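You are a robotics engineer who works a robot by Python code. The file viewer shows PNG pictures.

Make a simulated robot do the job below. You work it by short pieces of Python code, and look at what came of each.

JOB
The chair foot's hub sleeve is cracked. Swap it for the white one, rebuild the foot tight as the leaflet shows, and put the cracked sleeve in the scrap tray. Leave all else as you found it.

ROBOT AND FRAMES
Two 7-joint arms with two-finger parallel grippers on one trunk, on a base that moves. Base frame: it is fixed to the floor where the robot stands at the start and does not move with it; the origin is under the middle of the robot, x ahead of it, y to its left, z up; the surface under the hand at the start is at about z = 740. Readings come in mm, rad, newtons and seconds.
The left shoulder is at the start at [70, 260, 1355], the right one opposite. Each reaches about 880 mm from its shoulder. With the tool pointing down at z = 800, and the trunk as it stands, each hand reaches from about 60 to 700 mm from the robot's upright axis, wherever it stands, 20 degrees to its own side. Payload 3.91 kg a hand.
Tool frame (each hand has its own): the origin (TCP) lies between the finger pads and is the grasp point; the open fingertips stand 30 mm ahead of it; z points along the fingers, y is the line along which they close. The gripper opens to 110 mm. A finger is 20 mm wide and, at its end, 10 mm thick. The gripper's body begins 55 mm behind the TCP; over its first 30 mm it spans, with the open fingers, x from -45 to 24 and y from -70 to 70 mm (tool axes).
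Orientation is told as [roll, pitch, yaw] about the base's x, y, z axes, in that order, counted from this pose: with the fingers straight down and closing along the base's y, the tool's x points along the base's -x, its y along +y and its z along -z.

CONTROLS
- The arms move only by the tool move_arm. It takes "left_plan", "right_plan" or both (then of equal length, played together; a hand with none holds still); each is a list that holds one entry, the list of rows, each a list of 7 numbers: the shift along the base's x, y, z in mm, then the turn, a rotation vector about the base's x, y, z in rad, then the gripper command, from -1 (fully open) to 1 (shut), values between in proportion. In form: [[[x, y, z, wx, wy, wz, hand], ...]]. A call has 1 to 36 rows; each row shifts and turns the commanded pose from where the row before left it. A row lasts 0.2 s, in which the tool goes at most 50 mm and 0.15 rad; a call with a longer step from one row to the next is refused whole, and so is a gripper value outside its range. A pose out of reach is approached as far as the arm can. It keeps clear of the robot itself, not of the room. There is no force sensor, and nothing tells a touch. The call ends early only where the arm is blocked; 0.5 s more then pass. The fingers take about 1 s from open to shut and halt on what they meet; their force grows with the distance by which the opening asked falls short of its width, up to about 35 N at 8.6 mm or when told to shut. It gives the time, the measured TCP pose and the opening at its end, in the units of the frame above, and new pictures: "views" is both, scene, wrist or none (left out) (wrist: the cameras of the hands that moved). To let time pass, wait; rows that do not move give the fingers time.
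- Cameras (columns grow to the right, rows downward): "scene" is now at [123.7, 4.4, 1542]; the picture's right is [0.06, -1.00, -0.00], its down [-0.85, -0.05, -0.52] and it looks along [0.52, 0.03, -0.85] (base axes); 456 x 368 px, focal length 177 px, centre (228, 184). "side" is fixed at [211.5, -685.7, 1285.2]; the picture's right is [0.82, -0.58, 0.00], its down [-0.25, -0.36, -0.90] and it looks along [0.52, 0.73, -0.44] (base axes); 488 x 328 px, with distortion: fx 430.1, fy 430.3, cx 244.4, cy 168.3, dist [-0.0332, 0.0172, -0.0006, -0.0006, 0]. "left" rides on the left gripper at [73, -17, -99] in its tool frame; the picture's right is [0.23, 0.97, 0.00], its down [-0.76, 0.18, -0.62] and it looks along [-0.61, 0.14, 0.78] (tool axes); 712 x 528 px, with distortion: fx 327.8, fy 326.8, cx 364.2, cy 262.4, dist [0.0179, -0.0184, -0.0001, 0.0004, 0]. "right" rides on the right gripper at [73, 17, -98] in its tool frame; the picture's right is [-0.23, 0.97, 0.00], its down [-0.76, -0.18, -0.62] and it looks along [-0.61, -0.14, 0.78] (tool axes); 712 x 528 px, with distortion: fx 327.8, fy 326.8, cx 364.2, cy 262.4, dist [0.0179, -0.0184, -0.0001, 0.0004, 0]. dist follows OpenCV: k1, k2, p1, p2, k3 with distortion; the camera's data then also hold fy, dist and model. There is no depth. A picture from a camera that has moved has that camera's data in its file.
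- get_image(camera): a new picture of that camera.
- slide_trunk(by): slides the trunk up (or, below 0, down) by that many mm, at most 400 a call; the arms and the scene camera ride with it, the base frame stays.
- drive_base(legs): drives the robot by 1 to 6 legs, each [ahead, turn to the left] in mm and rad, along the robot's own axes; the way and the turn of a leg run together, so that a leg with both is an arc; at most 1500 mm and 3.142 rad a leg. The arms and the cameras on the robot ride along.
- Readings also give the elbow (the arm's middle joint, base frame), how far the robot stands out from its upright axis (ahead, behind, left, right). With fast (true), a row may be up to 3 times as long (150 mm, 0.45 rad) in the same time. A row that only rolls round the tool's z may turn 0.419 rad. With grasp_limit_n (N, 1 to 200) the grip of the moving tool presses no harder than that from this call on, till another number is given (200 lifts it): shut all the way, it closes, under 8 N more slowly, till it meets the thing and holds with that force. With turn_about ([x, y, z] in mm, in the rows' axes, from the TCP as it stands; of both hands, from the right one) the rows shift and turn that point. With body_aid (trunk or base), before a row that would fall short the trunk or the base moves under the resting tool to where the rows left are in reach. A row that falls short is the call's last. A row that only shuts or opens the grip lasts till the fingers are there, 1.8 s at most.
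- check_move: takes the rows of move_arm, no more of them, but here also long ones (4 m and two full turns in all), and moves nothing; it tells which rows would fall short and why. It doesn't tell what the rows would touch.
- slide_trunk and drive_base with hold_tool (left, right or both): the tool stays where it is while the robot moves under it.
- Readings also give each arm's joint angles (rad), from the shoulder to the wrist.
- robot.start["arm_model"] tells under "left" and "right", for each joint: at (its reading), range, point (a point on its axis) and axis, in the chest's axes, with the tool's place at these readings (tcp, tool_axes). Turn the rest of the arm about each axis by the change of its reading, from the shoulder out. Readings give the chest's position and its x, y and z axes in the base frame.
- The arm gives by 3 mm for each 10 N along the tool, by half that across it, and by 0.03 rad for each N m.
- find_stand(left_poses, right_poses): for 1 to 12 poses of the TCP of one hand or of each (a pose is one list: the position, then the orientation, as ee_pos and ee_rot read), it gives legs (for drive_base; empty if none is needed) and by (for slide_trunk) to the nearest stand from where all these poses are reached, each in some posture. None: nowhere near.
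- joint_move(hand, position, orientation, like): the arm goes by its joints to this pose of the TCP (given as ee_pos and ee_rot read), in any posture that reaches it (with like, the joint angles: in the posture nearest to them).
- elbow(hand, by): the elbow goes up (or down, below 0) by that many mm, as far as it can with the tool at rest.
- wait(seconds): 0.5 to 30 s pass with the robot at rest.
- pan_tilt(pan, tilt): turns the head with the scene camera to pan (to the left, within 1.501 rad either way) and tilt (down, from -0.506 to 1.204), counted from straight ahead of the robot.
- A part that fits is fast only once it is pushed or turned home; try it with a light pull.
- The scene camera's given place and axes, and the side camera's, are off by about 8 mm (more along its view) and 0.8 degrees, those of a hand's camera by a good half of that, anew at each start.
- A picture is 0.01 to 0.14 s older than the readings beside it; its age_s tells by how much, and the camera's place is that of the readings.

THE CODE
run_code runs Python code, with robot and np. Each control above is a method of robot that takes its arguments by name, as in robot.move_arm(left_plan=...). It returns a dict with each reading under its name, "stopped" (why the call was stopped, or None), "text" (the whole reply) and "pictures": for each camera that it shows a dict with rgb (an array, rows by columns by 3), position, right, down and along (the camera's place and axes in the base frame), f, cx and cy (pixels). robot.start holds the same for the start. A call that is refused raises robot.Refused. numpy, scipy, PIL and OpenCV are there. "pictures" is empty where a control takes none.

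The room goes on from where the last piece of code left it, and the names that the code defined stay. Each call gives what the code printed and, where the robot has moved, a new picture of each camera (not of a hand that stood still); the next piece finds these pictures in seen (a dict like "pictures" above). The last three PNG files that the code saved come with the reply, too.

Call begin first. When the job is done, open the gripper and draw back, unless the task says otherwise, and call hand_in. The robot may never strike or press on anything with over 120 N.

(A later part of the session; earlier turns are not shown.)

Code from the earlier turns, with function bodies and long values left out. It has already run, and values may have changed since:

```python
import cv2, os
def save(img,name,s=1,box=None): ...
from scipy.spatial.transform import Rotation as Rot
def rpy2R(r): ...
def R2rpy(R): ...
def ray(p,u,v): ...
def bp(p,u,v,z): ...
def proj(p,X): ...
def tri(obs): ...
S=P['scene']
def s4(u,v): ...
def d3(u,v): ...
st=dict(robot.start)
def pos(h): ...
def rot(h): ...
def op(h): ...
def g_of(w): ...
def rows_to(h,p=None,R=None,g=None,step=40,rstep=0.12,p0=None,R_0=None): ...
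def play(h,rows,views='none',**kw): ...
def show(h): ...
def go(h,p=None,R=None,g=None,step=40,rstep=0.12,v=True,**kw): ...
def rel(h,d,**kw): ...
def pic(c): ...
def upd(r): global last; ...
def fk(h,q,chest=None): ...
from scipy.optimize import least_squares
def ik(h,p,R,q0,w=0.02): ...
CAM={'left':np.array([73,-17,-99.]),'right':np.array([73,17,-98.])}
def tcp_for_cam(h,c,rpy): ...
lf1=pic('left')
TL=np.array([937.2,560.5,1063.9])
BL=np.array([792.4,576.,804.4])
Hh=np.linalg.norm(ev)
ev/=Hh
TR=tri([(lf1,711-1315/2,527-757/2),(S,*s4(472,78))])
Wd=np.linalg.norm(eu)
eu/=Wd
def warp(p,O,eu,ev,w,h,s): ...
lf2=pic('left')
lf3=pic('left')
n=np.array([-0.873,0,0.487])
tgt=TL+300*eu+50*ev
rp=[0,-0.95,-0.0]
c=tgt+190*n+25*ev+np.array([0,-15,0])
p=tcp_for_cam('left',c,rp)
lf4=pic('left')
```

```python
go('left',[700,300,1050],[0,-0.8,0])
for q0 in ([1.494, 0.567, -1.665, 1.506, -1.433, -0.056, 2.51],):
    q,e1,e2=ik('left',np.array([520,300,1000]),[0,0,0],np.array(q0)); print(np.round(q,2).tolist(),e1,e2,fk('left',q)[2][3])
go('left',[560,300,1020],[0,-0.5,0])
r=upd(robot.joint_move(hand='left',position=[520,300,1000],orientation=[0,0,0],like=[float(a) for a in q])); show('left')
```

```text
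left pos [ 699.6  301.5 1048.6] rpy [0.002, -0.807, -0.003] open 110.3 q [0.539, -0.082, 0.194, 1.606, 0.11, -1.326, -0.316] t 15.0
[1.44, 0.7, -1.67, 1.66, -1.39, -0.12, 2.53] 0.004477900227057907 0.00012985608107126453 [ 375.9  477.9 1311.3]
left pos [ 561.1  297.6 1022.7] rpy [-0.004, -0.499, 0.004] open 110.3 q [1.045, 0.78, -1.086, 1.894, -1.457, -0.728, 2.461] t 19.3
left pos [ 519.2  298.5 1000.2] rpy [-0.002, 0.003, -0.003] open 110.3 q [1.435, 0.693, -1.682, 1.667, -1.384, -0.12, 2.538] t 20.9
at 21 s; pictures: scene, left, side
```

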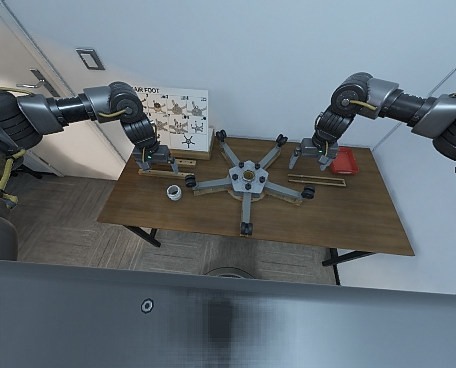

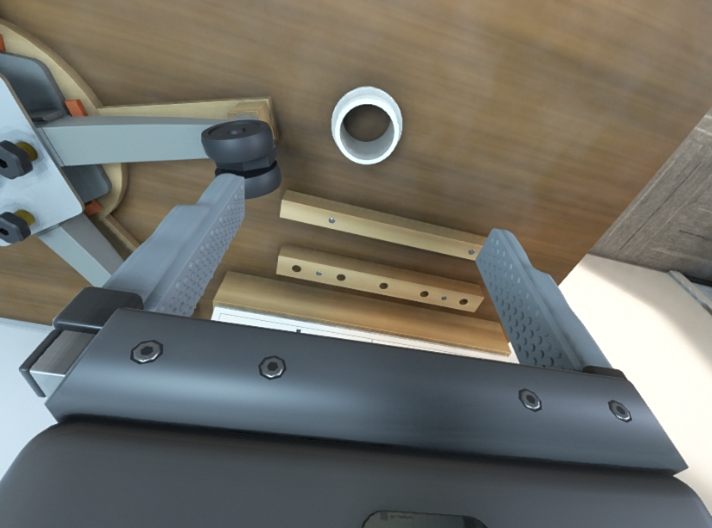

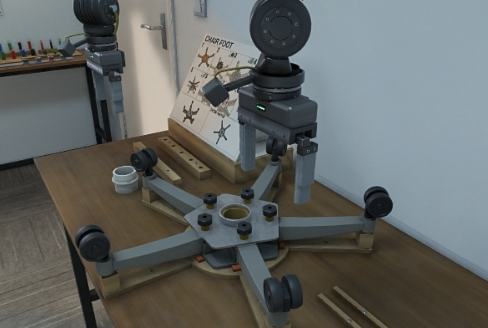

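```python
ws0=seen['left']
go('left',None,[0,0,-1.3]); ws1=pic('left')
go('left',None,[0,0,-2.6]); ws2=pic('left')
R=Rot.from_euler('z',-2.6).as_matrix()@rpy2R([0,-0.35,0])
go('left',[500,300,1000],R)
save(ws1['rgb'],'a.png',1);save(ws2['rgb'],'b.png',1)
```

```text
left pos [ 519.   299.1 1001.1] rpy [0.002, -0.005, -1.295] open 110.3 q [1.569, 0.668, -1.939, 1.693, -1.201, -0.045, 1.293] t 23.7
left pos [ 519.4  298.9 1000.8] rpy [0.001, -0.003, -2.599] open 110.3 q [1.618, 0.639, -2.066, 1.689, -1.1, -0.014, 0.009] t 26.5
left pos [499.8 300.7 999.2] rpy [0.003, -0.349, -2.605] open 110.3 q [1.578, 0.627, -2.058, 1.47, -1.154, 0.396, -0.195] t 27.5
at 28 s; pictures: scene, left, side, a.png, b.png
```

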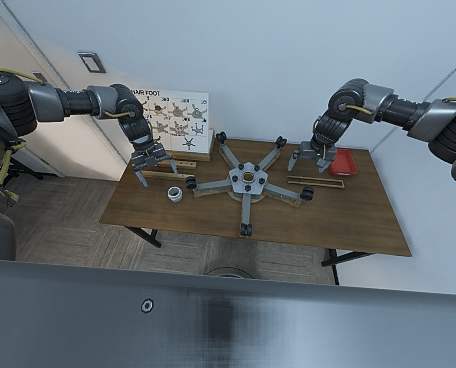

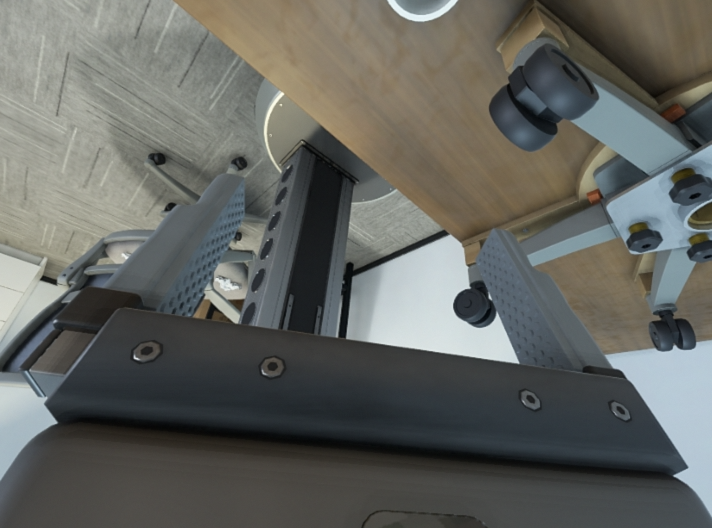

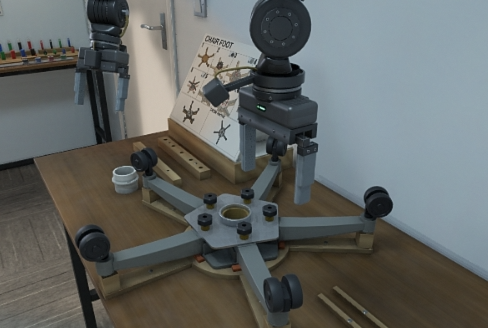

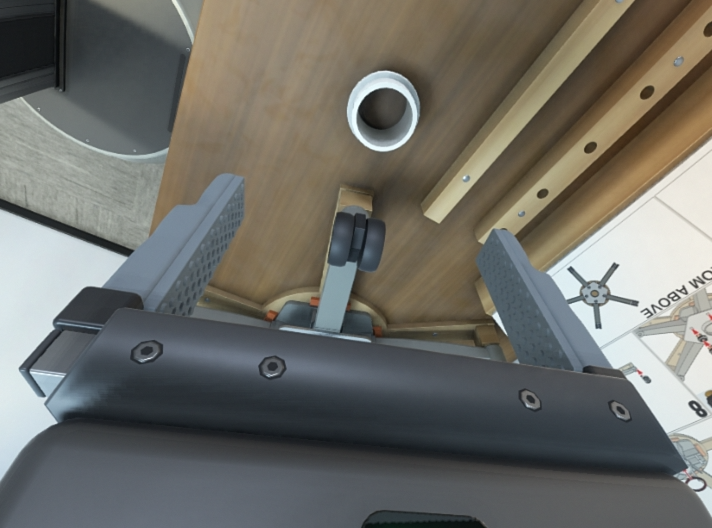

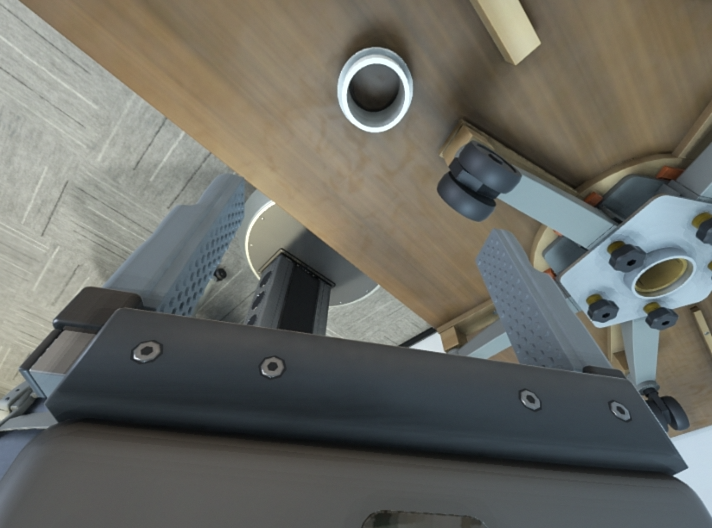

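```python
ws3=seen['left']
go('left',[480,330,1020],[0,0,-2.6])
go('left',[430,380,1020],[0,0,-1.3])
go('right',[450,-330,1025],[0,0,0.0])
r=upd(robot.drive_base(legs=[[150,0]])); print(r['text'])
```

```text
left pos [ 480.1  332.2 1020.1] rpy [-0.002, 0.006, -2.605] open 110.3 q [1.656, 0.778, -2.053, 1.871, -1.152, -0.068, 0.033] t 29.2
left pos [ 430.3  378.3 1019.4] rpy [-0.003, -0.002, -1.292] open 110.3 q [1.583, 0.981, -1.936, 2.005, -1.243, -0.138, 1.279] t 31.8
right pos [ 449.6 -330.8 1026. ] rpy [0.002, -0.001, -0.001] open 110.0 q [1.553, 0.843, -1.906, 1.972, -1.251, -0.147, 2.679] t 33.0
time: 35.0
left_ee_pos: [580.1, 378.7, 1018.9]
left_ee_rot: [-0.001, -0.002, -1.294]
left_opening: 110.3
left_joint angles: [1.511, 0.986, -1.871, 1.99, -1.26, -0.168, 1.258]
left_elbow: [450.7, 560.4, 1360.5]
right_ee_pos: [601.5, -328.7, 1025.1]
right_ee_rot: [0.0, 0.0, -0.001]
right_opening: 110.0
right_joint angles: [1.553, 0.841, -1.906, 1.97, -1.253, -0.143, 2.679]
right_elbow: [494.5, -522.1, 1366.6]
trunk travel left (down, up): [-893.0, 47.0]
robot x, y, heading: [153.8, -1.7, 0.004]
stands out: [518.0, 284.0, 635.0, 598.0]
chest position: [150.1, 0.1, 1383.3]
chest axes: [[1.0, 0.0005, 0.0004], [-0.0005, 1.0, -0.0001], [-0.0004, 0.0001, 1.0]]
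head pan, tilt: [0.063, 1.025]
at 35 s; pictures: scene, right, left, side
```

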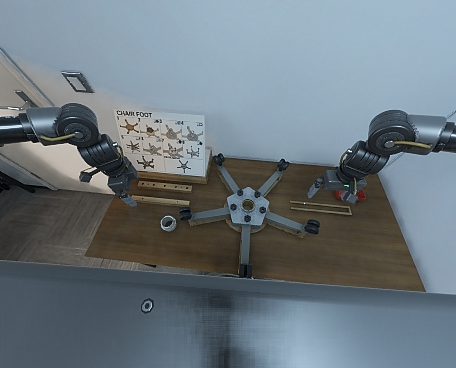

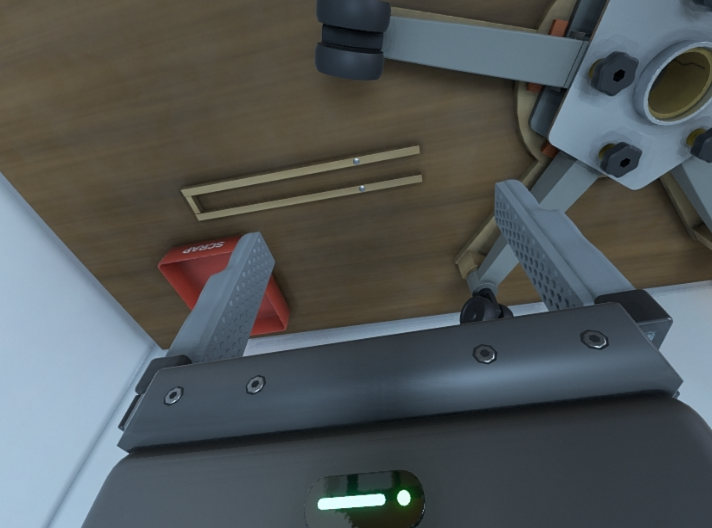

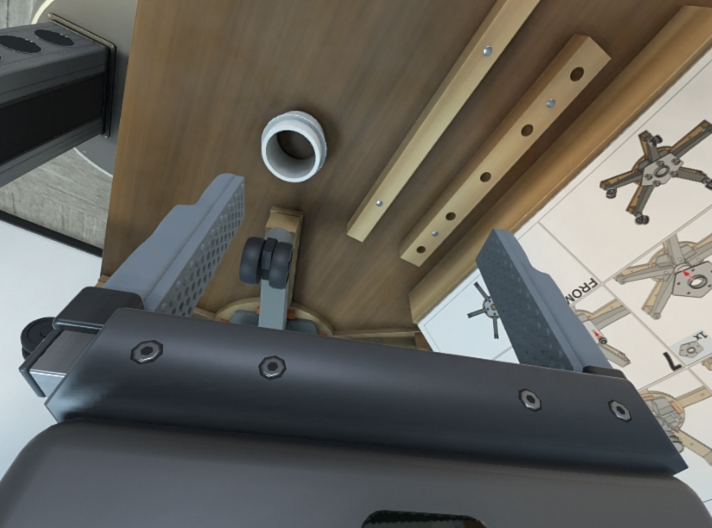

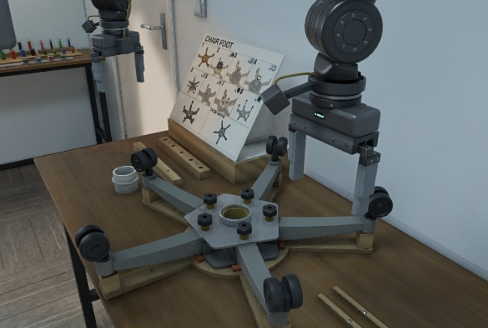

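```python
r=upd(robot.slide_trunk(by=-110,hold_tool='both')); show('right'); print(st['chest position'])
def snap(h):
    r=robot.get_image(camera=h); p=r['pictures'][h]
    if h+'_ee_pos' in r: upd(r)
    p['tp']=pos(h);p['tR']=rot(h);p['h']=h
    return p
def yaw(h,y,p=None,g=None,v=False,tilt=None):
    # unwrapped yaw with the tool down
    R=rot(h); cur=R2rpy(R)[2]
    k=np.round((YAW[h]-cur)/(2*np.pi)); cur+=2*np.pi*k
    d=y-cur
    n=int(max(1,np.ceil(abs(d)/2.0)))
    p0=pos(h);rows=[];Rp=R;pp=p0
    for i in range(1,n+1):
        Ri=rpy2R([0,0,cur+d*i/n]); pi=p0 if p is None else p0+(np.array(p,float)-p0)*i/n
        rows+=rows_to(h,pi,Ri,g,p0=pp,R_0=Rp,rstep=0.14);Rp=Ri;pp=pi
    r=play(h,rows);YAW[h]=y
    if v: show(h)
    return r
YAW={'right':0.,'left':-1.3}
cal=[]
yaw('right',0,[630,-64,980],v=True); cal.append(snap('right'))
yaw('right',0,[630,-64,920],v=True); cal.append(snap('right'))
print(robot.get_image(camera='right').keys())
```

```text
right pos [ 602.  -328.6 1025.2] rpy [0.0, 0.002, -0.001] open 110.0 q [1.782, 0.871, -1.824, 2.091, -1.424, 0.073, 2.779] t 37.4
[151.0, -0.2, 1275.7]
!! right hand out of reach, approached as far as the arm can: row 4 (row 4: joint 5, 7 at its end (1 is at the shoulder); short by 37.0 mm and 0.0 rad)
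right pos [ 615.  -217.  1003.7] rpy [0.002, 0.003, 0.006] open 110.0 q [1.667, 0.581, -1.707, 2.035, -1.459, 0.037, 3.014] t 38.9
!! right hand out of reach, approached as far as the arm can: row 1 (row 1: joint 5, 7 at its end (1 is at the shoulder); short by 25.0 mm and 0.0 rad)
right pos [ 617.8 -207.2  997.7] rpy [0.0, 0.005, 0.006] open 110.0 q [1.651, 0.553, -1.71, 2.014, -1.454, 0.024, 3.021] t 39.5
dict_keys(['stopped', 'text', 'taken', 'pictures'])
at 40 s; pictures: scene, right, side
```

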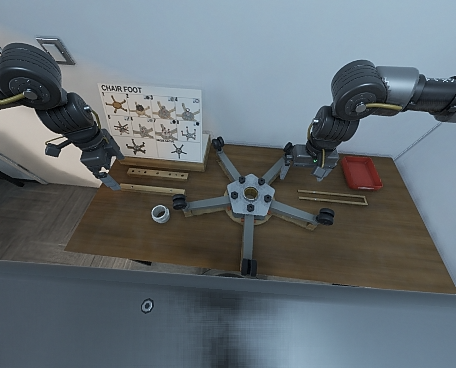

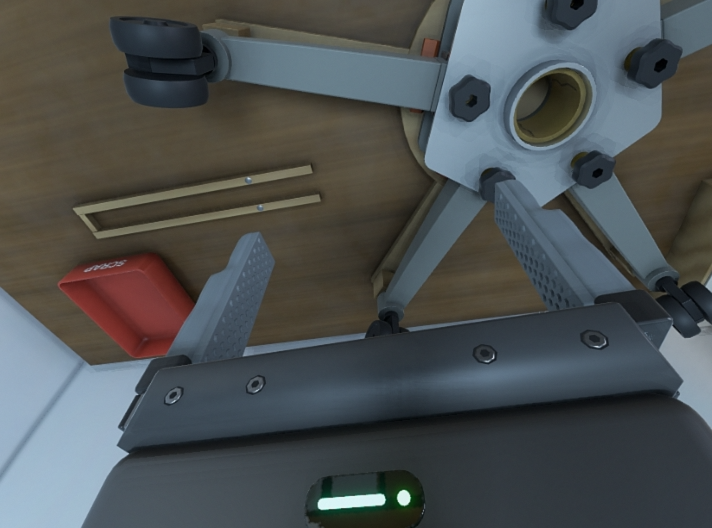

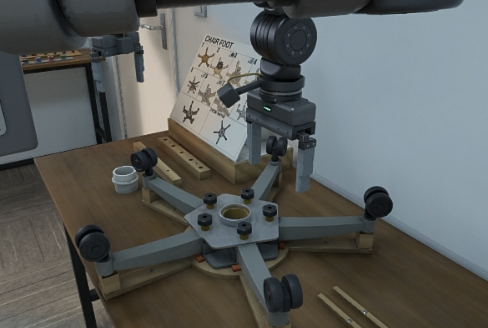

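```python
yaw('right',0.8,v=True)
r=upd(robot.slide_trunk(by=50,hold_tool='both'))
cal=[]
for y,p in [(0.8,[630,-64,970]),(0.8,[640,-50,910]),(2.0,[630,-64,910]),(3.2,[630,-64,930]),(4.4,[630,-64,910]),(5.6,[630,-64,930])]:
    yaw('right',y,p,v=True); upd(robot.wait(seconds=0.5)); cal.append(snap('right'))
print(st['chest position'])
def mont(ims,cols,name,s=1):
    h,w=ims[0].shape[:2];rows=(len(ims)+cols-1)//cols
    M=np.zeros((rows*h,cols*w,3),np.uint8)
    for i,m in enumerate(ims): M[i//cols*h:i//cols*h+h,i%cols*w:i%cols*w+w]=m
    save(M,name,s)
mont([c['rgb'][:350] for c in cal],2,'a.png')
```

```text
right pos [ 618.4 -205.6  998.4] rpy [0.005, 0.005, 0.807] open 110.0 q [1.826, 0.508, -1.99, 2.021, -1.211, 0.082, 2.244] t 41.1
right pos [632.3 -64.5 975.1] rpy [0.002, -0.002, 0.803] open 110.0 q [1.63, 0.122, -1.981, 1.707, -1.162, 0.005, 2.342] t 43.8
right pos [639.4 -50.4 908.2] rpy [-0.005, 0.004, 0.803] open 110.0 q [1.497, 0.056, -2.037, 1.524, -1.103, -0.054, 2.241] t 45.3
right pos [630.4 -65.2 910.9] rpy [0.006, 0.0, 1.997] open 110.0 q [1.602, 0.051, -2.194, 1.628, -0.949, 0.003, 1.143] t 48.1
right pos [630.6 -62.1 927.7] rpy [-0.004, -0.001, -3.08] open 110.0 q [1.691, 0.033, -2.243, 1.689, -0.892, 0.047, -0.002] t 50.7
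right pos [629.4 -65.  908.7] rpy [-0.001, -0.003, -1.886] open 110.0 q [1.653, 0.024, -2.255, 1.662, -0.887, 0.024, -1.208] t 53.5
right pos [629.8 -64.8 928.5] rpy [0.0, 0.002, -0.68] open 110.0 q [1.679, 0.038, -2.231, 1.684, -0.908, 0.04, -2.412] t 56.2
[151.8, -0.4, 1315.7]
at 57 s; pictures: scene, right, side, a.png
```

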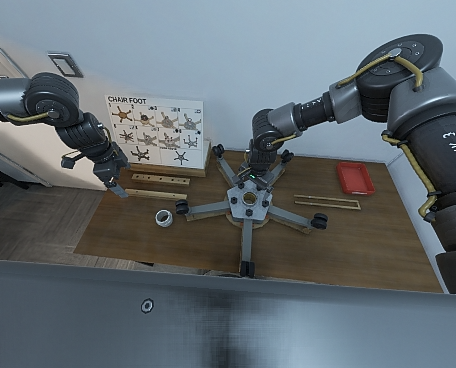

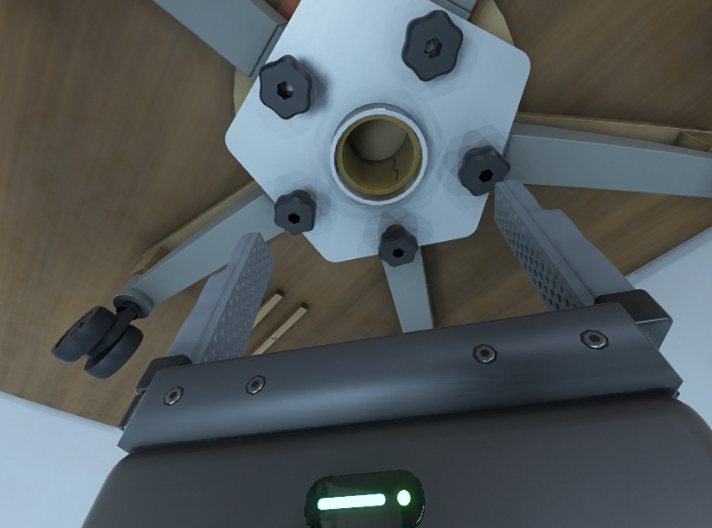

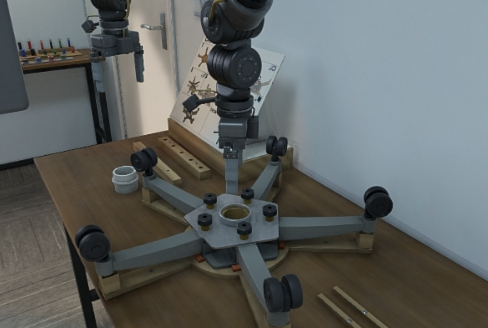

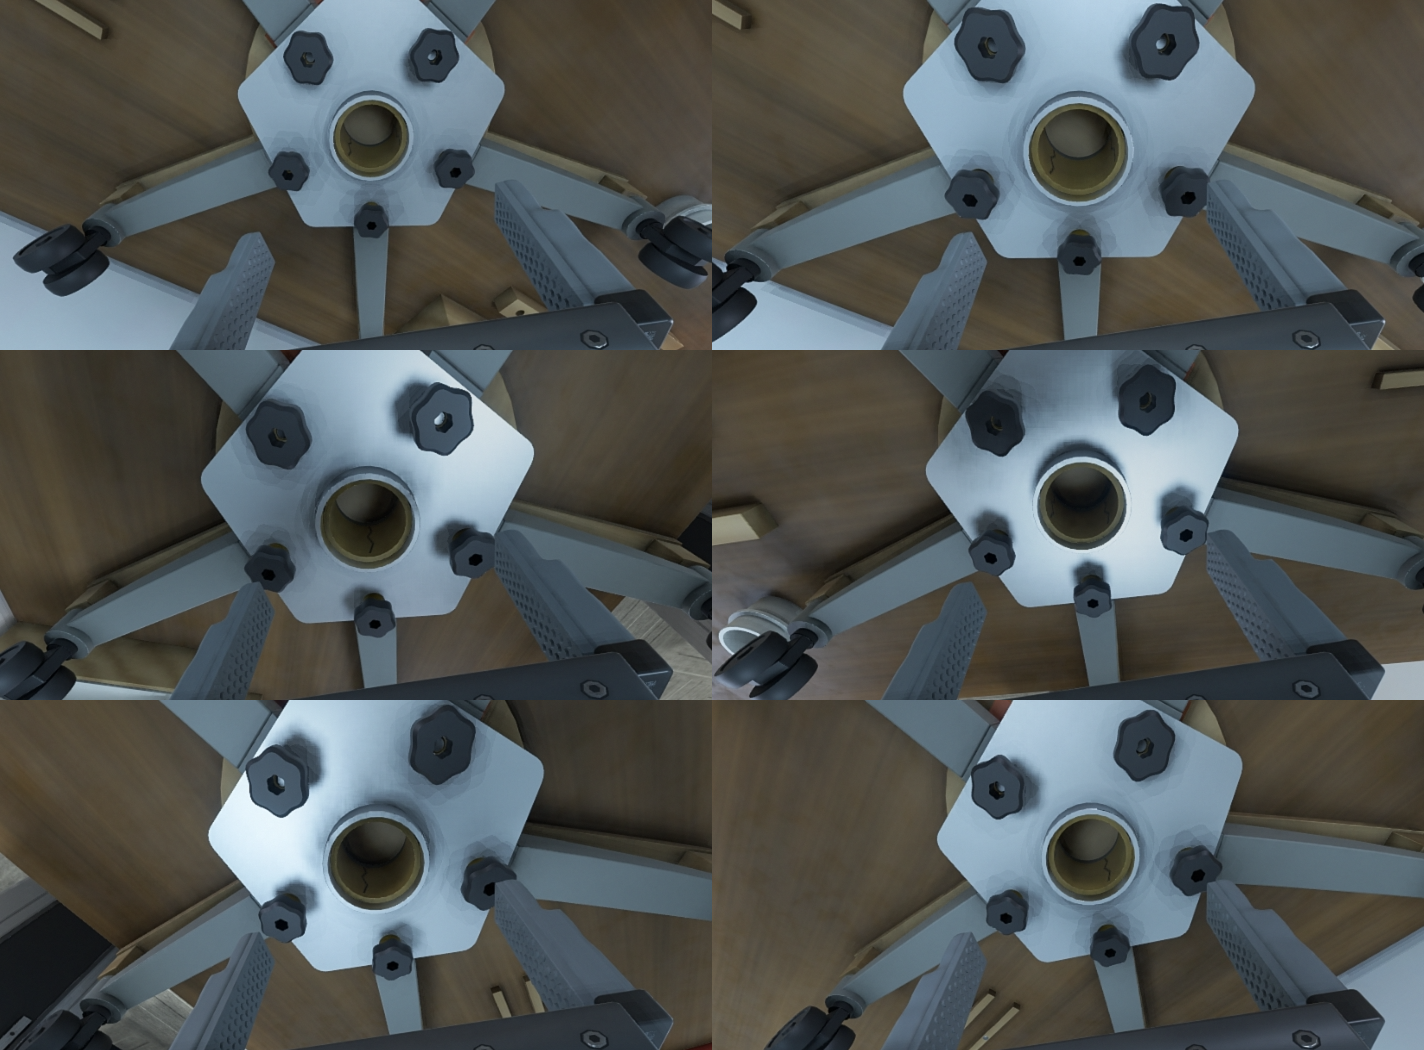

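```python
obs=[(0,3,370,222),(0,4,455,171),(0,0,434,57),(0,1,309,59),(0,2,288,174),
(1,3,367,261),(1,4,475,197),(1,0,453,43),(1,1,276,46),(1,2,258,200),
(2,4,374,270),(2,0,475,207),(2,1,443,70),(2,2,279,86),(2,3,269,224),
(3,0,381,249),(3,1,475,184),(3,2,435,50),(3,3,283,75),(3,4,279,206),
(4,1,393,265),(4,2,489,189),(4,3,442,46),(4,4,277,84),(4,0,282,223),
(5,2,397,253),(5,3,486,176),(5,4,432,47),(5,0,285,90),(5,1,294,217)]
for c in cal:
    Rc=np.array([c['right'],c['down'],c['along']]).T
    print(c['tR'].T@(c['position']-c['tp']),np.round(Rot.from_matrix(c['tR'].T@Rc).as_rotvec(),4).tolist())
CORR={'right':np.zeros(6),'left':np.zeros(6)}
def corr(p,x=None,h=None):
    x=CORR[h or p['h']] if x is None else x
    Rc=np.array([p['right'],p['down'],p['along']]).T
    q=dict(p);q['position']=np.array(p['position'])+Rc@x[:3]
    Rn=Rc@Rot.from_rotvec(x[3:6]/1000).as_matrix()
    q['right'],q['down'],q['along']=Rn.T
    return q
K0=np.array([[630+68*np.cos(a),-64+68*np.sin(a),830] for a in np.radians([177,249,321,33,105])])
def f(x):
    K=x[6:].reshape(5,3);cs=[corr(c,x[:6]) for c in cal]
    return np.r_[np.concatenate([proj(cs[i],K[k])[0]-[u,v] for i,k,u,v in obs]),x[:3]/4,x[3:6]/8]
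s=least_squares(f,np.r_[np.zeros(6),K0.ravel()])
print(s.x[:6],s.x[6:].reshape(5,3),np.sqrt(np.mean(s.fun[:-6]**2)));print(s.fun[:-6].reshape(6,-1))
print(np.sqrt(np.diag(np.linalg.inv(s.jac.T@s.jac))))
CORR['right']=s.x[:6];KN=s.x[6:].reshape(5,3)
def top(p,c,z,half,s):
    # top view: up=+x, left=+y
    return warp(p,np.array([c[0]+half,c[1]+half,z]),np.array([0,-1.,0]),np.array([-1.,0,0]),2*half,2*half,s)
HC=KN.mean(0);print(HC,np.linalg.norm(KN-HC,axis=1),np.degrees(np.arctan2(*(KN-HC)[:,1::-1].T)))
mont([top(corr(c),HC,HC[2],100,2.5) for c in cal],3,'a.png')
```

```text
[ 72.2  17.5 -98.2] [-0.4772, -0.6047, 1.7242]
[ 72.5  14.6 -97.6] [-0.4774, -0.6012, 1.7244]
[ 71.   16.8 -96.4] [-0.4788, -0.6026, 1.7238]
[ 72.1  16.7 -98. ] [-0.4782, -0.6034, 1.7256]
[ 73.   16.2 -98.1] [-0.4756, -0.6001, 1.7254]
[ 74.8  16.1 -98.3] [-0.4791, -0.6027, 1.7261]
[ -3.3  -7.2  -8.5  -6.3 -10.1  10.8] [[ 562.6  -57.8  825. ]
 [ 607.1 -126.7  826.6]
 [ 686.2 -105.6  827. ]
 [ 690.9  -23.7  826.8]
 [ 614.4    6.   824.9]] 1.3575004658068786
[[ 0.9  2.1 -0.8 -0.6 -0.3 -0.9 -2.1 -0.2 -0.3 -0.2]
 [ 0.8 -2.1  1.  -2.7  1.3 -1.4  0.8 -1.   1.  -2. ]
 [-0.5  0.7 -1.7 -0.5 -0.6  0.2 -3.2 -0.1 -1.9 -1.3]
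 [ 0.3  2.2 -0.4  0.8  1.6  2.7 -0.4  0.6  0.7  0.3]
 [-1.5 -0.7  0.1 -0.9 -0.6  0.7 -1.7 -1.  -0.6 -1. ]
 [ 1.9 -0.   0.5  0.6  1.9  2.6  2.2  1.8  1.7  1.6]]
[0.9 2.7 3.2 3.6 5.2 6.5 0.9 0.6 4.7 0.6 0.9 4.6 0.8 0.7 4.6 0.8 0.7 4.6 0.6 0.9 4.7]
[632.2 -61.6 826.1] [69.7 69.8 69.6 69.8 69.9] [ 176.9 -111.1  -39.2   32.8  104.8]
at 57 s; pictures: a.png
```

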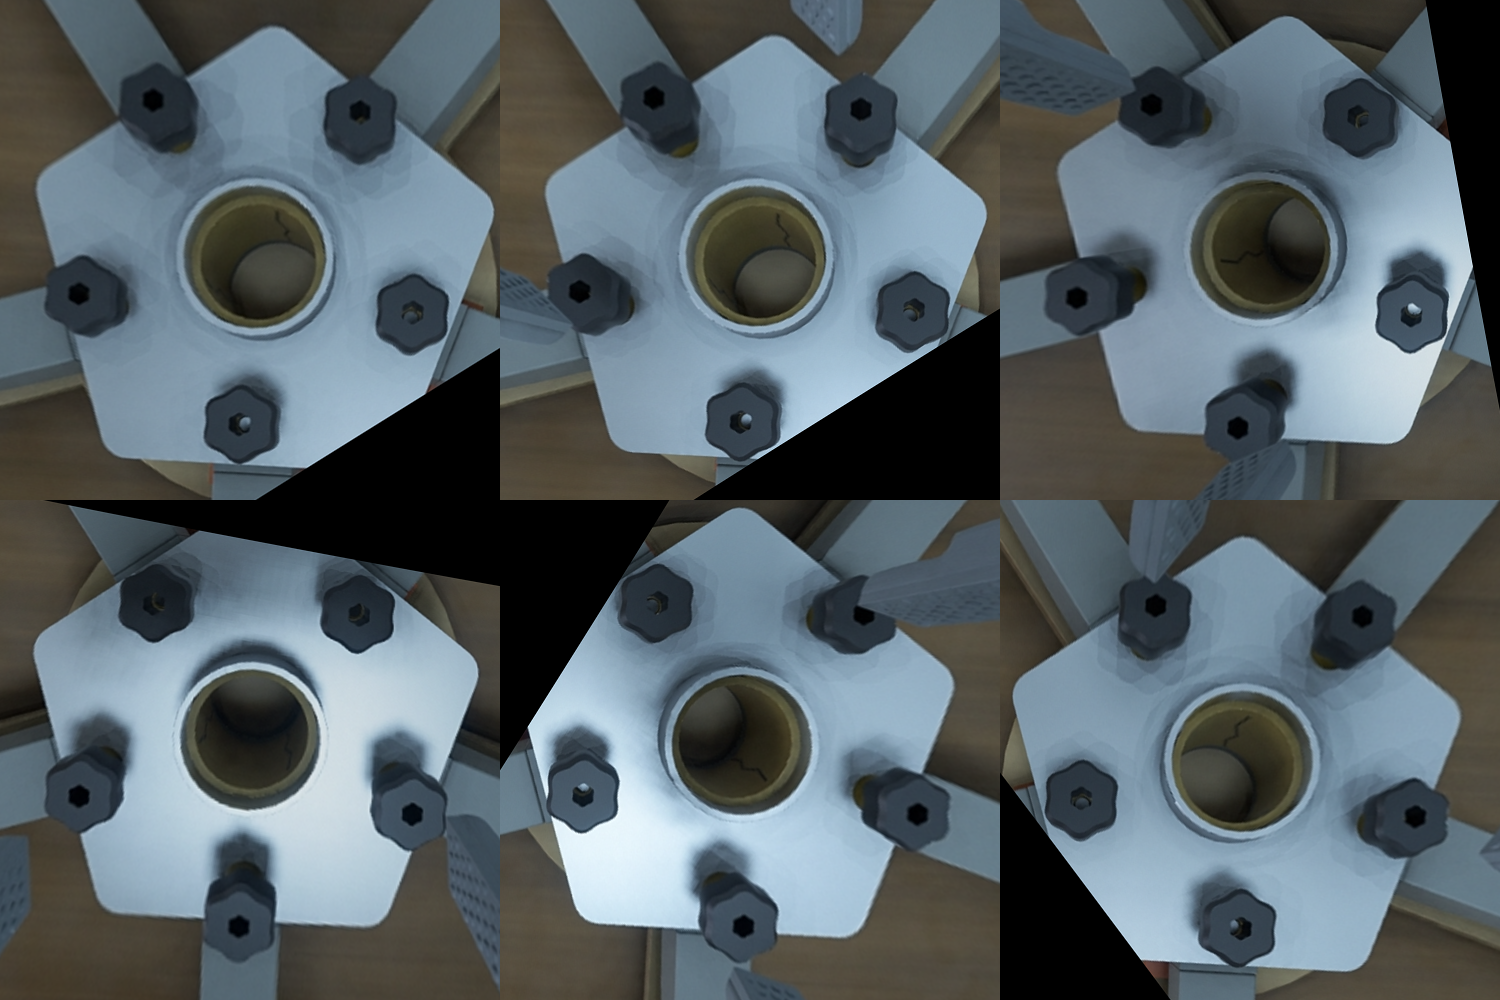

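```python
def yawR(y,pitch=0,roll=0): return Rot.from_euler('z',y).as_matrix()@rpy2R([roll,pitch,0])
yaw('right',3.2,[630,-64,940])
for R,p in [(yawR(3.2,-0.45),[655,-64,890]),(yawR(3.2,0.0,0.5),[630,-50,920]),(yawR(3.2,0.0,-0.5),[630,-80,920])]:
    print(robot.check_move(right_plan=[rows_to('right',p,R)])['text'])
    go('right',p,R); upd(robot.wait(seconds=0.5)); cal.append(snap('right'))
yaw('right',3.2,[630,-64,940],v=True)
def mark(p,X,col=(255,0,0),im=None,s=1):
    im=cv2.resize(p['rgb'],None,fx=s,fy=s,interpolation=cv2.INTER_CUBIC) if im is None else im
    for u,v in proj(p,X):
        cv2.drawMarker(im,(int(round((u+.5)*s-.5)),int(round((v+.5)*s-.5))),col,cv2.MARKER_CROSS,9,1)
    return im
mont([mark(corr(c),KN)[:350] for c in cal[6:]],2,'a.png')
c=cal[3]
F=np.array([[x,y,z] for x in(-10,10) for y in(-55,55) for z in (30,0,-30)]+[[10,65,30],[10,-65,30]])
im=mark(corr(c),F@c['tR'].T+c['tp'],s=3); im=mark(c,F@c['tR'].T+c['tp'],(0,255,0),im,3)
save(im,'b.png',1,(450,450,1950,1150))
```

```text
every row is in reach
right pos [654.8 -64.8 891. ] rpy [0.0, -0.449, -3.078] open 110.0 q [1.421, -0.148, -2.196, 0.833, -1.285, 0.646, -0.649] t 62.0
every row is in reach
right pos [630.4 -50.3 920.4] rpy [0.496, 0.002, -3.085] open 110.0 q [1.525, -0.342, -2.267, 1.227, -1.41, 0.157, -0.066] t 64.3
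every row is in reach
right pos [627.8 -80.9 921.4] rpy [-0.492, -0.001, -3.079] open 110.0 q [1.433, 0.459, -1.998, 1.751, -0.651, -0.012, -0.414] t 67.1
right pos [630.5 -64.2 939.1] rpy [-0.004, -0.003, -3.087] open 110.0 q [1.587, 0.098, -2.056, 1.651, -1.084, -0.017, -0.082] t 68.9
at 69 s; pictures: scene, right, side, a.png, b.png
```

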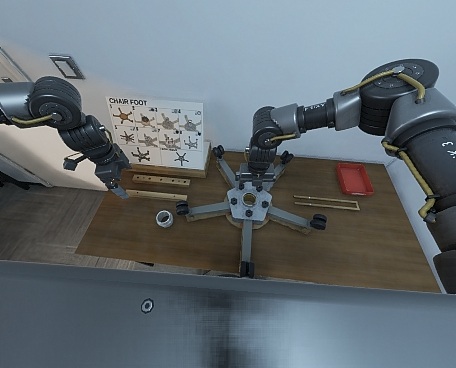

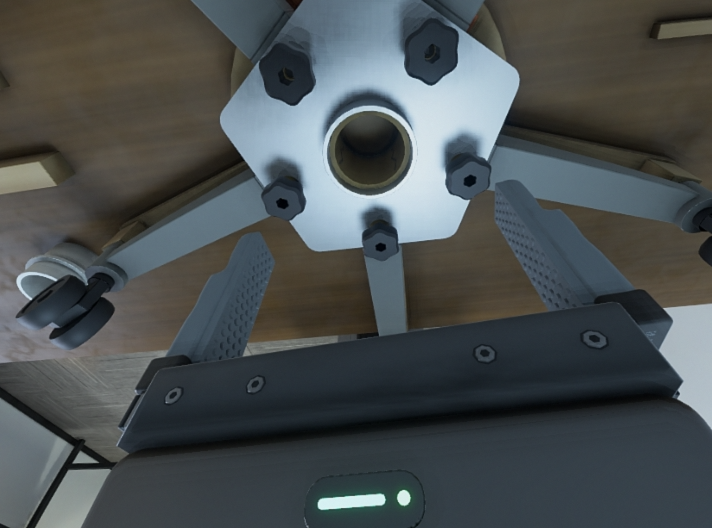

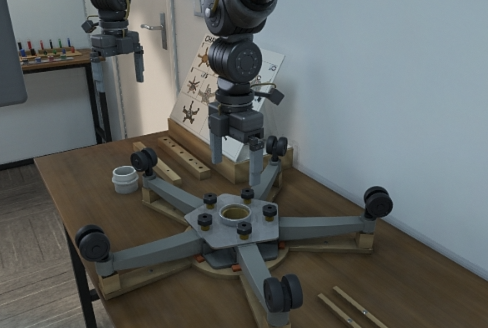

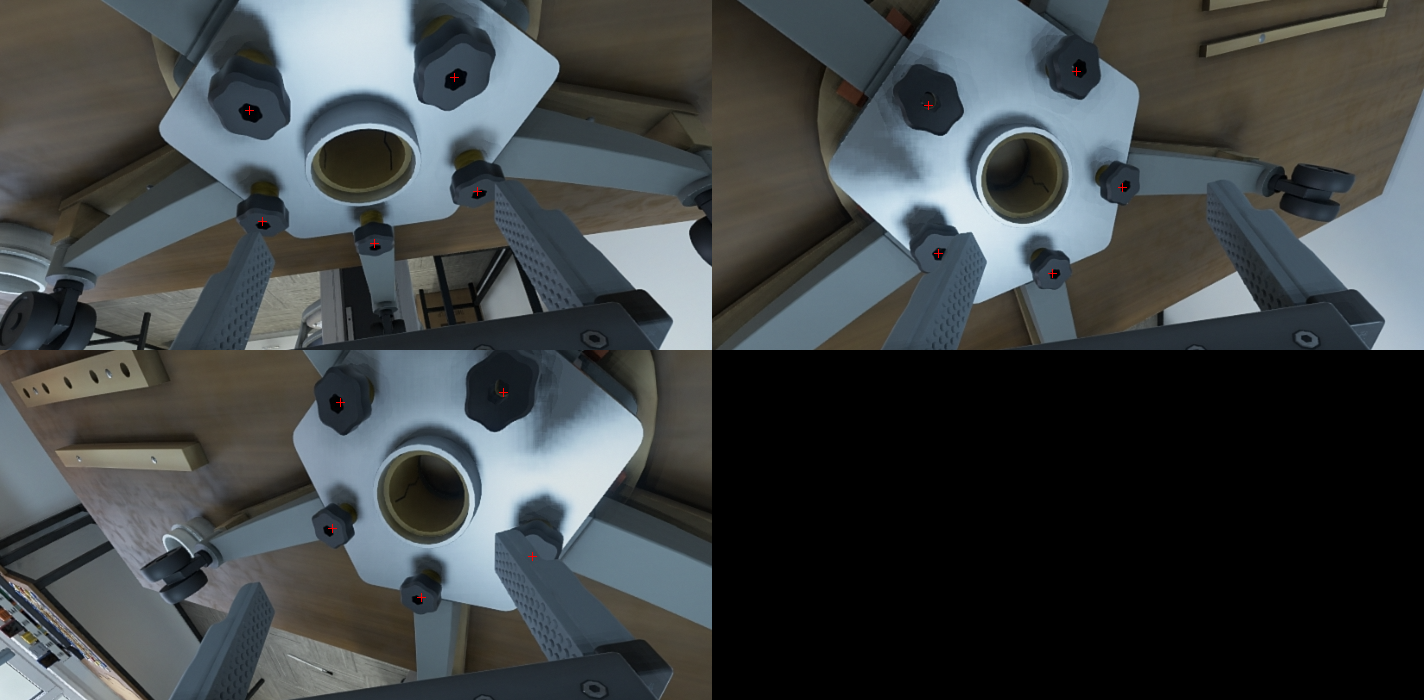

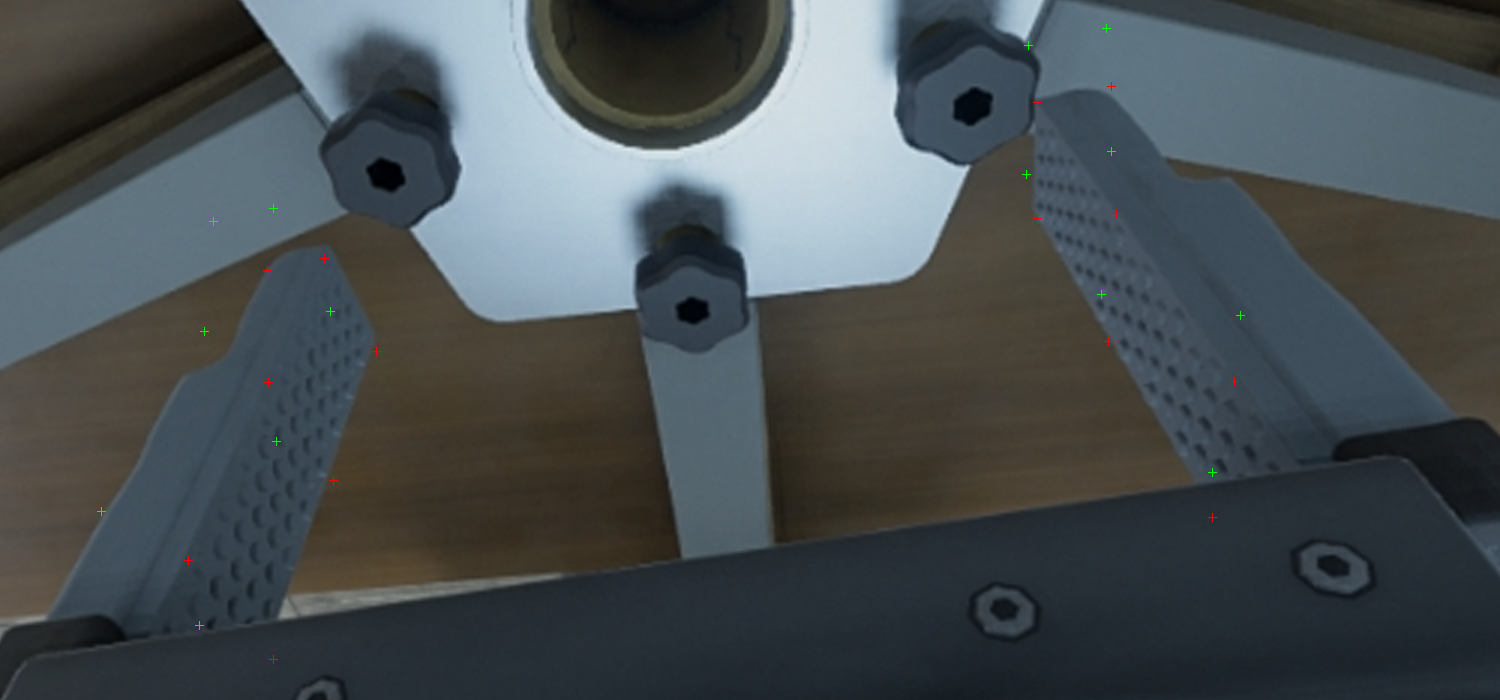

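```python
# nominal camera-in-tool from the averaged data
def camR(p): return np.array([p['right'],p['down'],p['along']]).T
NOM={}
NOM['right']=(np.array([73,17,-98.]),Rot.from_matrix([c['tR'].T@camR(c) for c in cal]).mean().as_matrix())
print(np.mean([c['tR'].T@(c['position']-c['tp']) for c in cal],0))
def toolpose(p):
    t,Rn=NOM[p['h']]
    U,_,Vt=np.linalg.svd(camR(p));R2=U@Vt@Rn.T
    R=Rot.from_matrix([p['tR'],R2]).mean().as_matrix()
    return (p['tp']+np.array(p['position'])-R@t)/2,R
def corr(p,x=None,dx=None,pose=None):
    x=CORR[p['h']] if x is None else x
    tp,tR=toolpose(p) if pose is None else pose
    if dx is not None: tp=tp+dx[:3]; tR=Rot.from_rotvec(dx[3:]/1000).as_matrix()@tR
    t,Rn=NOM[p['h']];Rc=tR@Rn
    q=dict(p);q['position']=tp+tR@t+Rc@x[:3]
    q['right'],q['down'],q['along']=(Rc@Rot.from_rotvec(x[3:6]/1000).as_matrix()).T
    q['tp'],q['tR']=tp,tR
    return q
def hole(pc,X,dbg=None):
    s=8;half=9
    im=top(pc,X,X[2],half,s).astype(float); g=cv2.GaussianBlur(im,(0,0),1.5)
    yy,xx=np.mgrid[:im.shape[0],:im.shape[1]];rr=np.hypot(xx-half*s,yy-half*s)/s
    ref=np.median(g[(rr>6.5)&(rr<8.5)],axis=0)
    d=np.linalg.norm(g-ref,axis=2)/np.linalg.norm(ref)
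    m=((g.sum(2)<0.62*ref.sum())|(d>0.4))&(rr<7)
    pts=np.column_stack(np.nonzero(m)[::-1]).astype(np.int32)
    if len(pts)<50: return None
    hull=cv2.convexHull(pts);M=cv2.moments(hull);cx,cy=M['m10']/M['m00'],M['m01']/M['m00']
    if dbg is not None:
        o=np.clip(im*2,0,255).astype(np.uint8).copy();cv2.polylines(o,[hull],True,(255,0,0));dbg.append(o)
    return np.array([X[0]+half-cy/s,X[1]+half-cx/s,X[2]]),M['m00']/s/s
dbg=[];obs2=[]
for i,c in enumerate(cal):
    pc=corr(c)
    for k in range(5):
        r=hole(pc,KN[k],dbg)
        if r is None: dbg.append(np.zeros_like(dbg[0])); continue
        print(i,k,r[0]-KN[k],round(r[1]),end=' | ')
        if 44<r[1]<68: obs2.append((i,k,*proj(pc,r[0])[0]))
    print()
mont(dbg,10,'a.png')
```

```text
[ 72.9  16.4 -97.6]
0 0 [-0.3  0.5  0. ] 60 | 0 1 [-0. -0.  0.] 53 | 0 2 [ 0.6 -0.2  0. ] 56 | 0 3 [0.6 0.5 0. ] 59 | 0 4 [0.5 1.3 0. ] 58 | 
1 0 [0.  1.2 0. ] 60 | 1 1 [0.6 0.2 0. ] 53 | 1 2 [1.2 0.5 0. ] 59 | 1 3 [1.2 1.2 0. ] 60 | 1 4 [1.  2.2 0. ] 61 | 
2 0 [-1.9  1.3  0. ] 61 | 2 1 [-0.4 -0.1  0. ] 60 | 2 2 [0.1 0.5 0. ] 46 | 2 3 [0.1 0.8 0. ] 61 | 2 4 [-1.   2.6  0. ] 59 | 
3 0 [-1.3  0.8  0. ] 60 | 3 1 [0.4 0.4 0. ] 58 | 3 2 [1.  0.5 0. ] 53 | 3 3 [0.1 0.6 0. ] 45 | 3 4 [-0.7  1.4  0. ] 60 | 
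4 0 [-1.4 -1.9  0. ] 61 | 4 1 [-0.1 -1.9  0. ] 59 | 4 2 [ 1.5 -1.7  0. ] 75 | 4 3 [ 0.6 -1.4  0. ] 49 | 4 4 [-0.3 -1.1  0. ] 60 | 
5 0 [-0.9 -0.6  0. ] 60 | 5 1 [-0.5 -0.7  0. ] 59 | 5 2 [-0.1 -0.5  0. ] 57 | 5 3 [-0.5 -0.1  0. ] 59 | 5 4 [-0.2 -0.2  0. ] 55 | 
6 0 [-5.2 -0.2  0. ] 20 | 6 1 [-3.2 -1.5  0. ] 50 | 6 2 [-1.5 -1.2  0. ] 61 | 6 3 [-1.7 -0.3  0. ] 60 | 6 4 [-4.1  1.   0. ] 38 | 
7 0 [-1.2 -2.6  0. ] 60 | 7 1 [ 0.7 -2.7  0. ] 58 | 7 2 [ 1.5 -2.5  0. ] 60 | 7 3 [ 3.1 -1.2  0. ] 20 | 7 4 [ 0.2 -1.1  0. ] 46 | 
8 0 [-3.6  2.4  0. ] 35 | 8 2 [0.4 0.5 0. ] 19 | 8 3 [-1.   2.3  0. ] 60 | 8 4 [-2.5  3.5  0. ] 36 |
at 69 s; pictures: a.png
```

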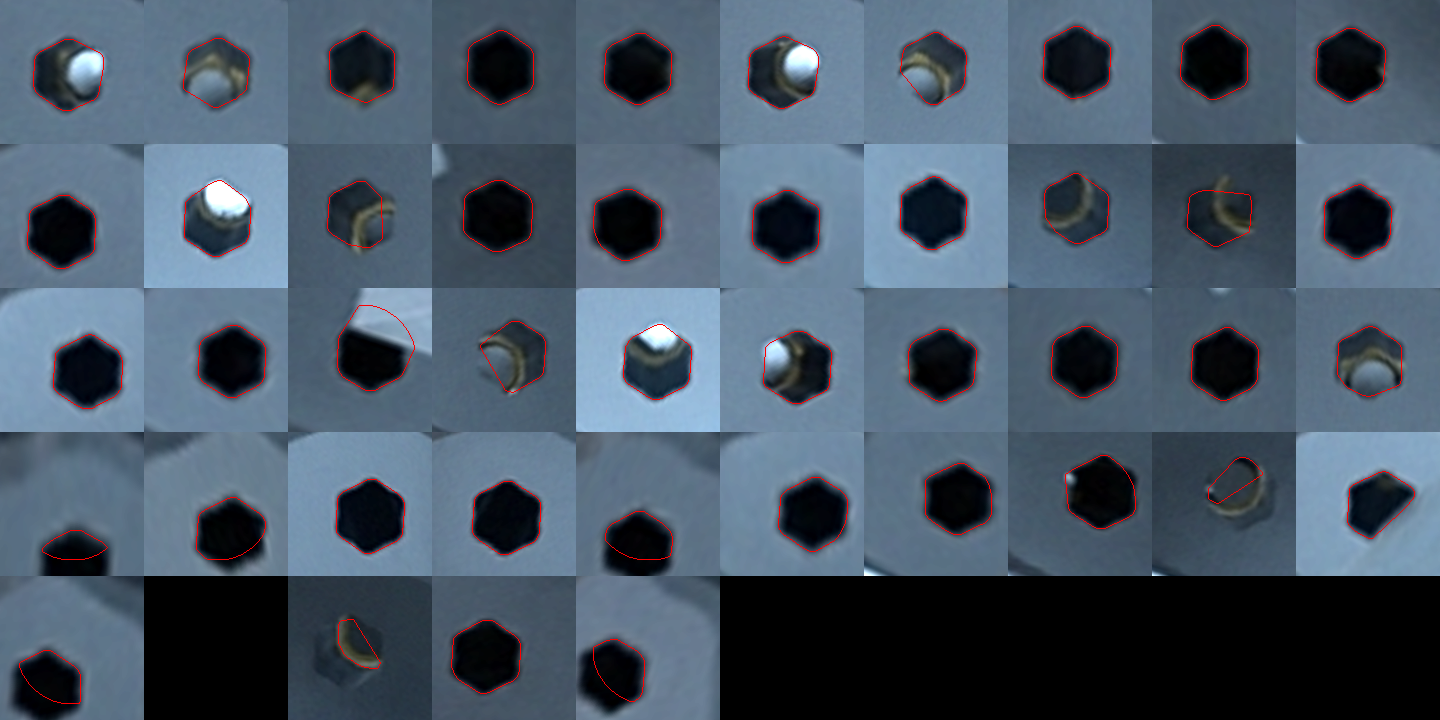

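```python
FT=np.array([[10,-55,30],[-10,-55,30],[10,55,30],[-10,55,30.]]);FU=np.array([[259,231.3],[275,263],[495,183.3],[494.3,218.7]])
def pent(x): return np.array([[x[0]+x[3]*np.cos(x[4]+a),x[1]+x[3]*np.sin(x[4]+a),x[2]] for a in np.radians(72*np.arange(5))])
def BA(obs2):
    N=len(cal)
    def f(x):
        K=pent(x[6:11]);dx=x[11:].reshape(N,6);cs=[corr(c,x[:6],dx[i]) for i,c in enumerate(cal)]
        c0=cs[0]
        return np.r_[np.concatenate([(proj(cs[i],K[k])[0]-[u,v])/0.4 for i,k,u,v in obs2]),((proj(c0,FT@c0['tR'].T+c0['tp'])-FU)/1.5).ravel(),x[:3]/5,x[3:6]/8,(dx/[.7,.7,.7,2.5,2.5,2.5]).ravel()]
    s=least_squares(f,np.r_[CORR['right'],HC,70,np.radians(177),np.zeros(6*N)],x_scale='jac')
    return s
for it in range(2):
    obs2=[]
    for i,c in enumerate(cal):
        pc=corr(c,None,None if it==0 else s.x[11:].reshape(-1,6)[i])
        for k in range(5):
            r=hole(pc,KN[k])
            if r is not None and 56<r[1]<64: obs2.append((i,k,*proj(pc,r[0])[0]))
    s=BA(obs2);CORR['right']=s.x[:6];KN=pent(s.x[6:11]);HC=s.x[6:9]
    print(len(obs2),s.x[:10],np.degrees(s.x[10]),np.sqrt(np.mean(s.fun[:2*len(obs2)]**2))*.4,s.fun[2*len(obs2):2*len(obs2)+8]*1.5)
print(s.x[11:].reshape(-1,6));print(np.sqrt(np.diag(np.linalg.inv(s.jac.T@s.jac)))[:11]);print(KN)
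calc=[corr(c,None,s.x[11:].reshape(-1,6)[i]) for i,c in enumerate(cal)]
save(cal[6]['rgb'],'a.png',3,(130,0,600,280))
save(top(calc[2],KN[1],KN[1][2],25,12),'b.png')
```

```text
27 [ -5.   -3.9  -9.1  -0.4   0.1   1.7 632.3 -61.7 831.7  69.1] 177.63942932090248 0.06773579480684627 [-0.4 -0.1  0.  -0.2 -0.4 -1.3 -0.2  2. ]
31 [ -5.1  -3.8  -9.1   0.1   0.7   0.8 632.4 -61.7 831.7  69.1] 177.69834478531618 0.06662357293413111 [-0.5 -0.2 -0.1 -0.3 -0.4 -1.2 -0.3  2.1]
[[ 0.3  0.1 -0.3 -0.1 -0.5 -0. ]
 [-0.6 -0.5 -0.1 -0.6  0.4 -0.1]
 [ 0.2 -0.1 -0.1 -0.2 -0.6 -0.5]
 [-0.4 -0.6  0.5 -0.7  0.7  0.5]
 [ 0.   0.8  0.1  0.8 -0.   0.5]
 [ 0.8  0.1  0.3  0.1 -1.1  0.4]
 [-0.3  0.3 -0.1 -0.1  0.2 -0.6]
 [-0.6  0.1  0.   0.   0.5 -0.6]
 [ 0.5 -0.  -0.5 -0.2 -1.1  0.2]]
[0.7 0.6 0.9 2.5 4.  3.3 0.3 0.3 0.8 0.4 0. ]
[[ 563.3  -58.9  831.7]
 [ 608.4 -126.5  831.7]
 [ 686.6 -104.5  831.7]
 [ 689.9  -23.3  831.7]
 [ 613.7    4.9  831.7]]
at 69 s; pictures: a.png, b.png
```

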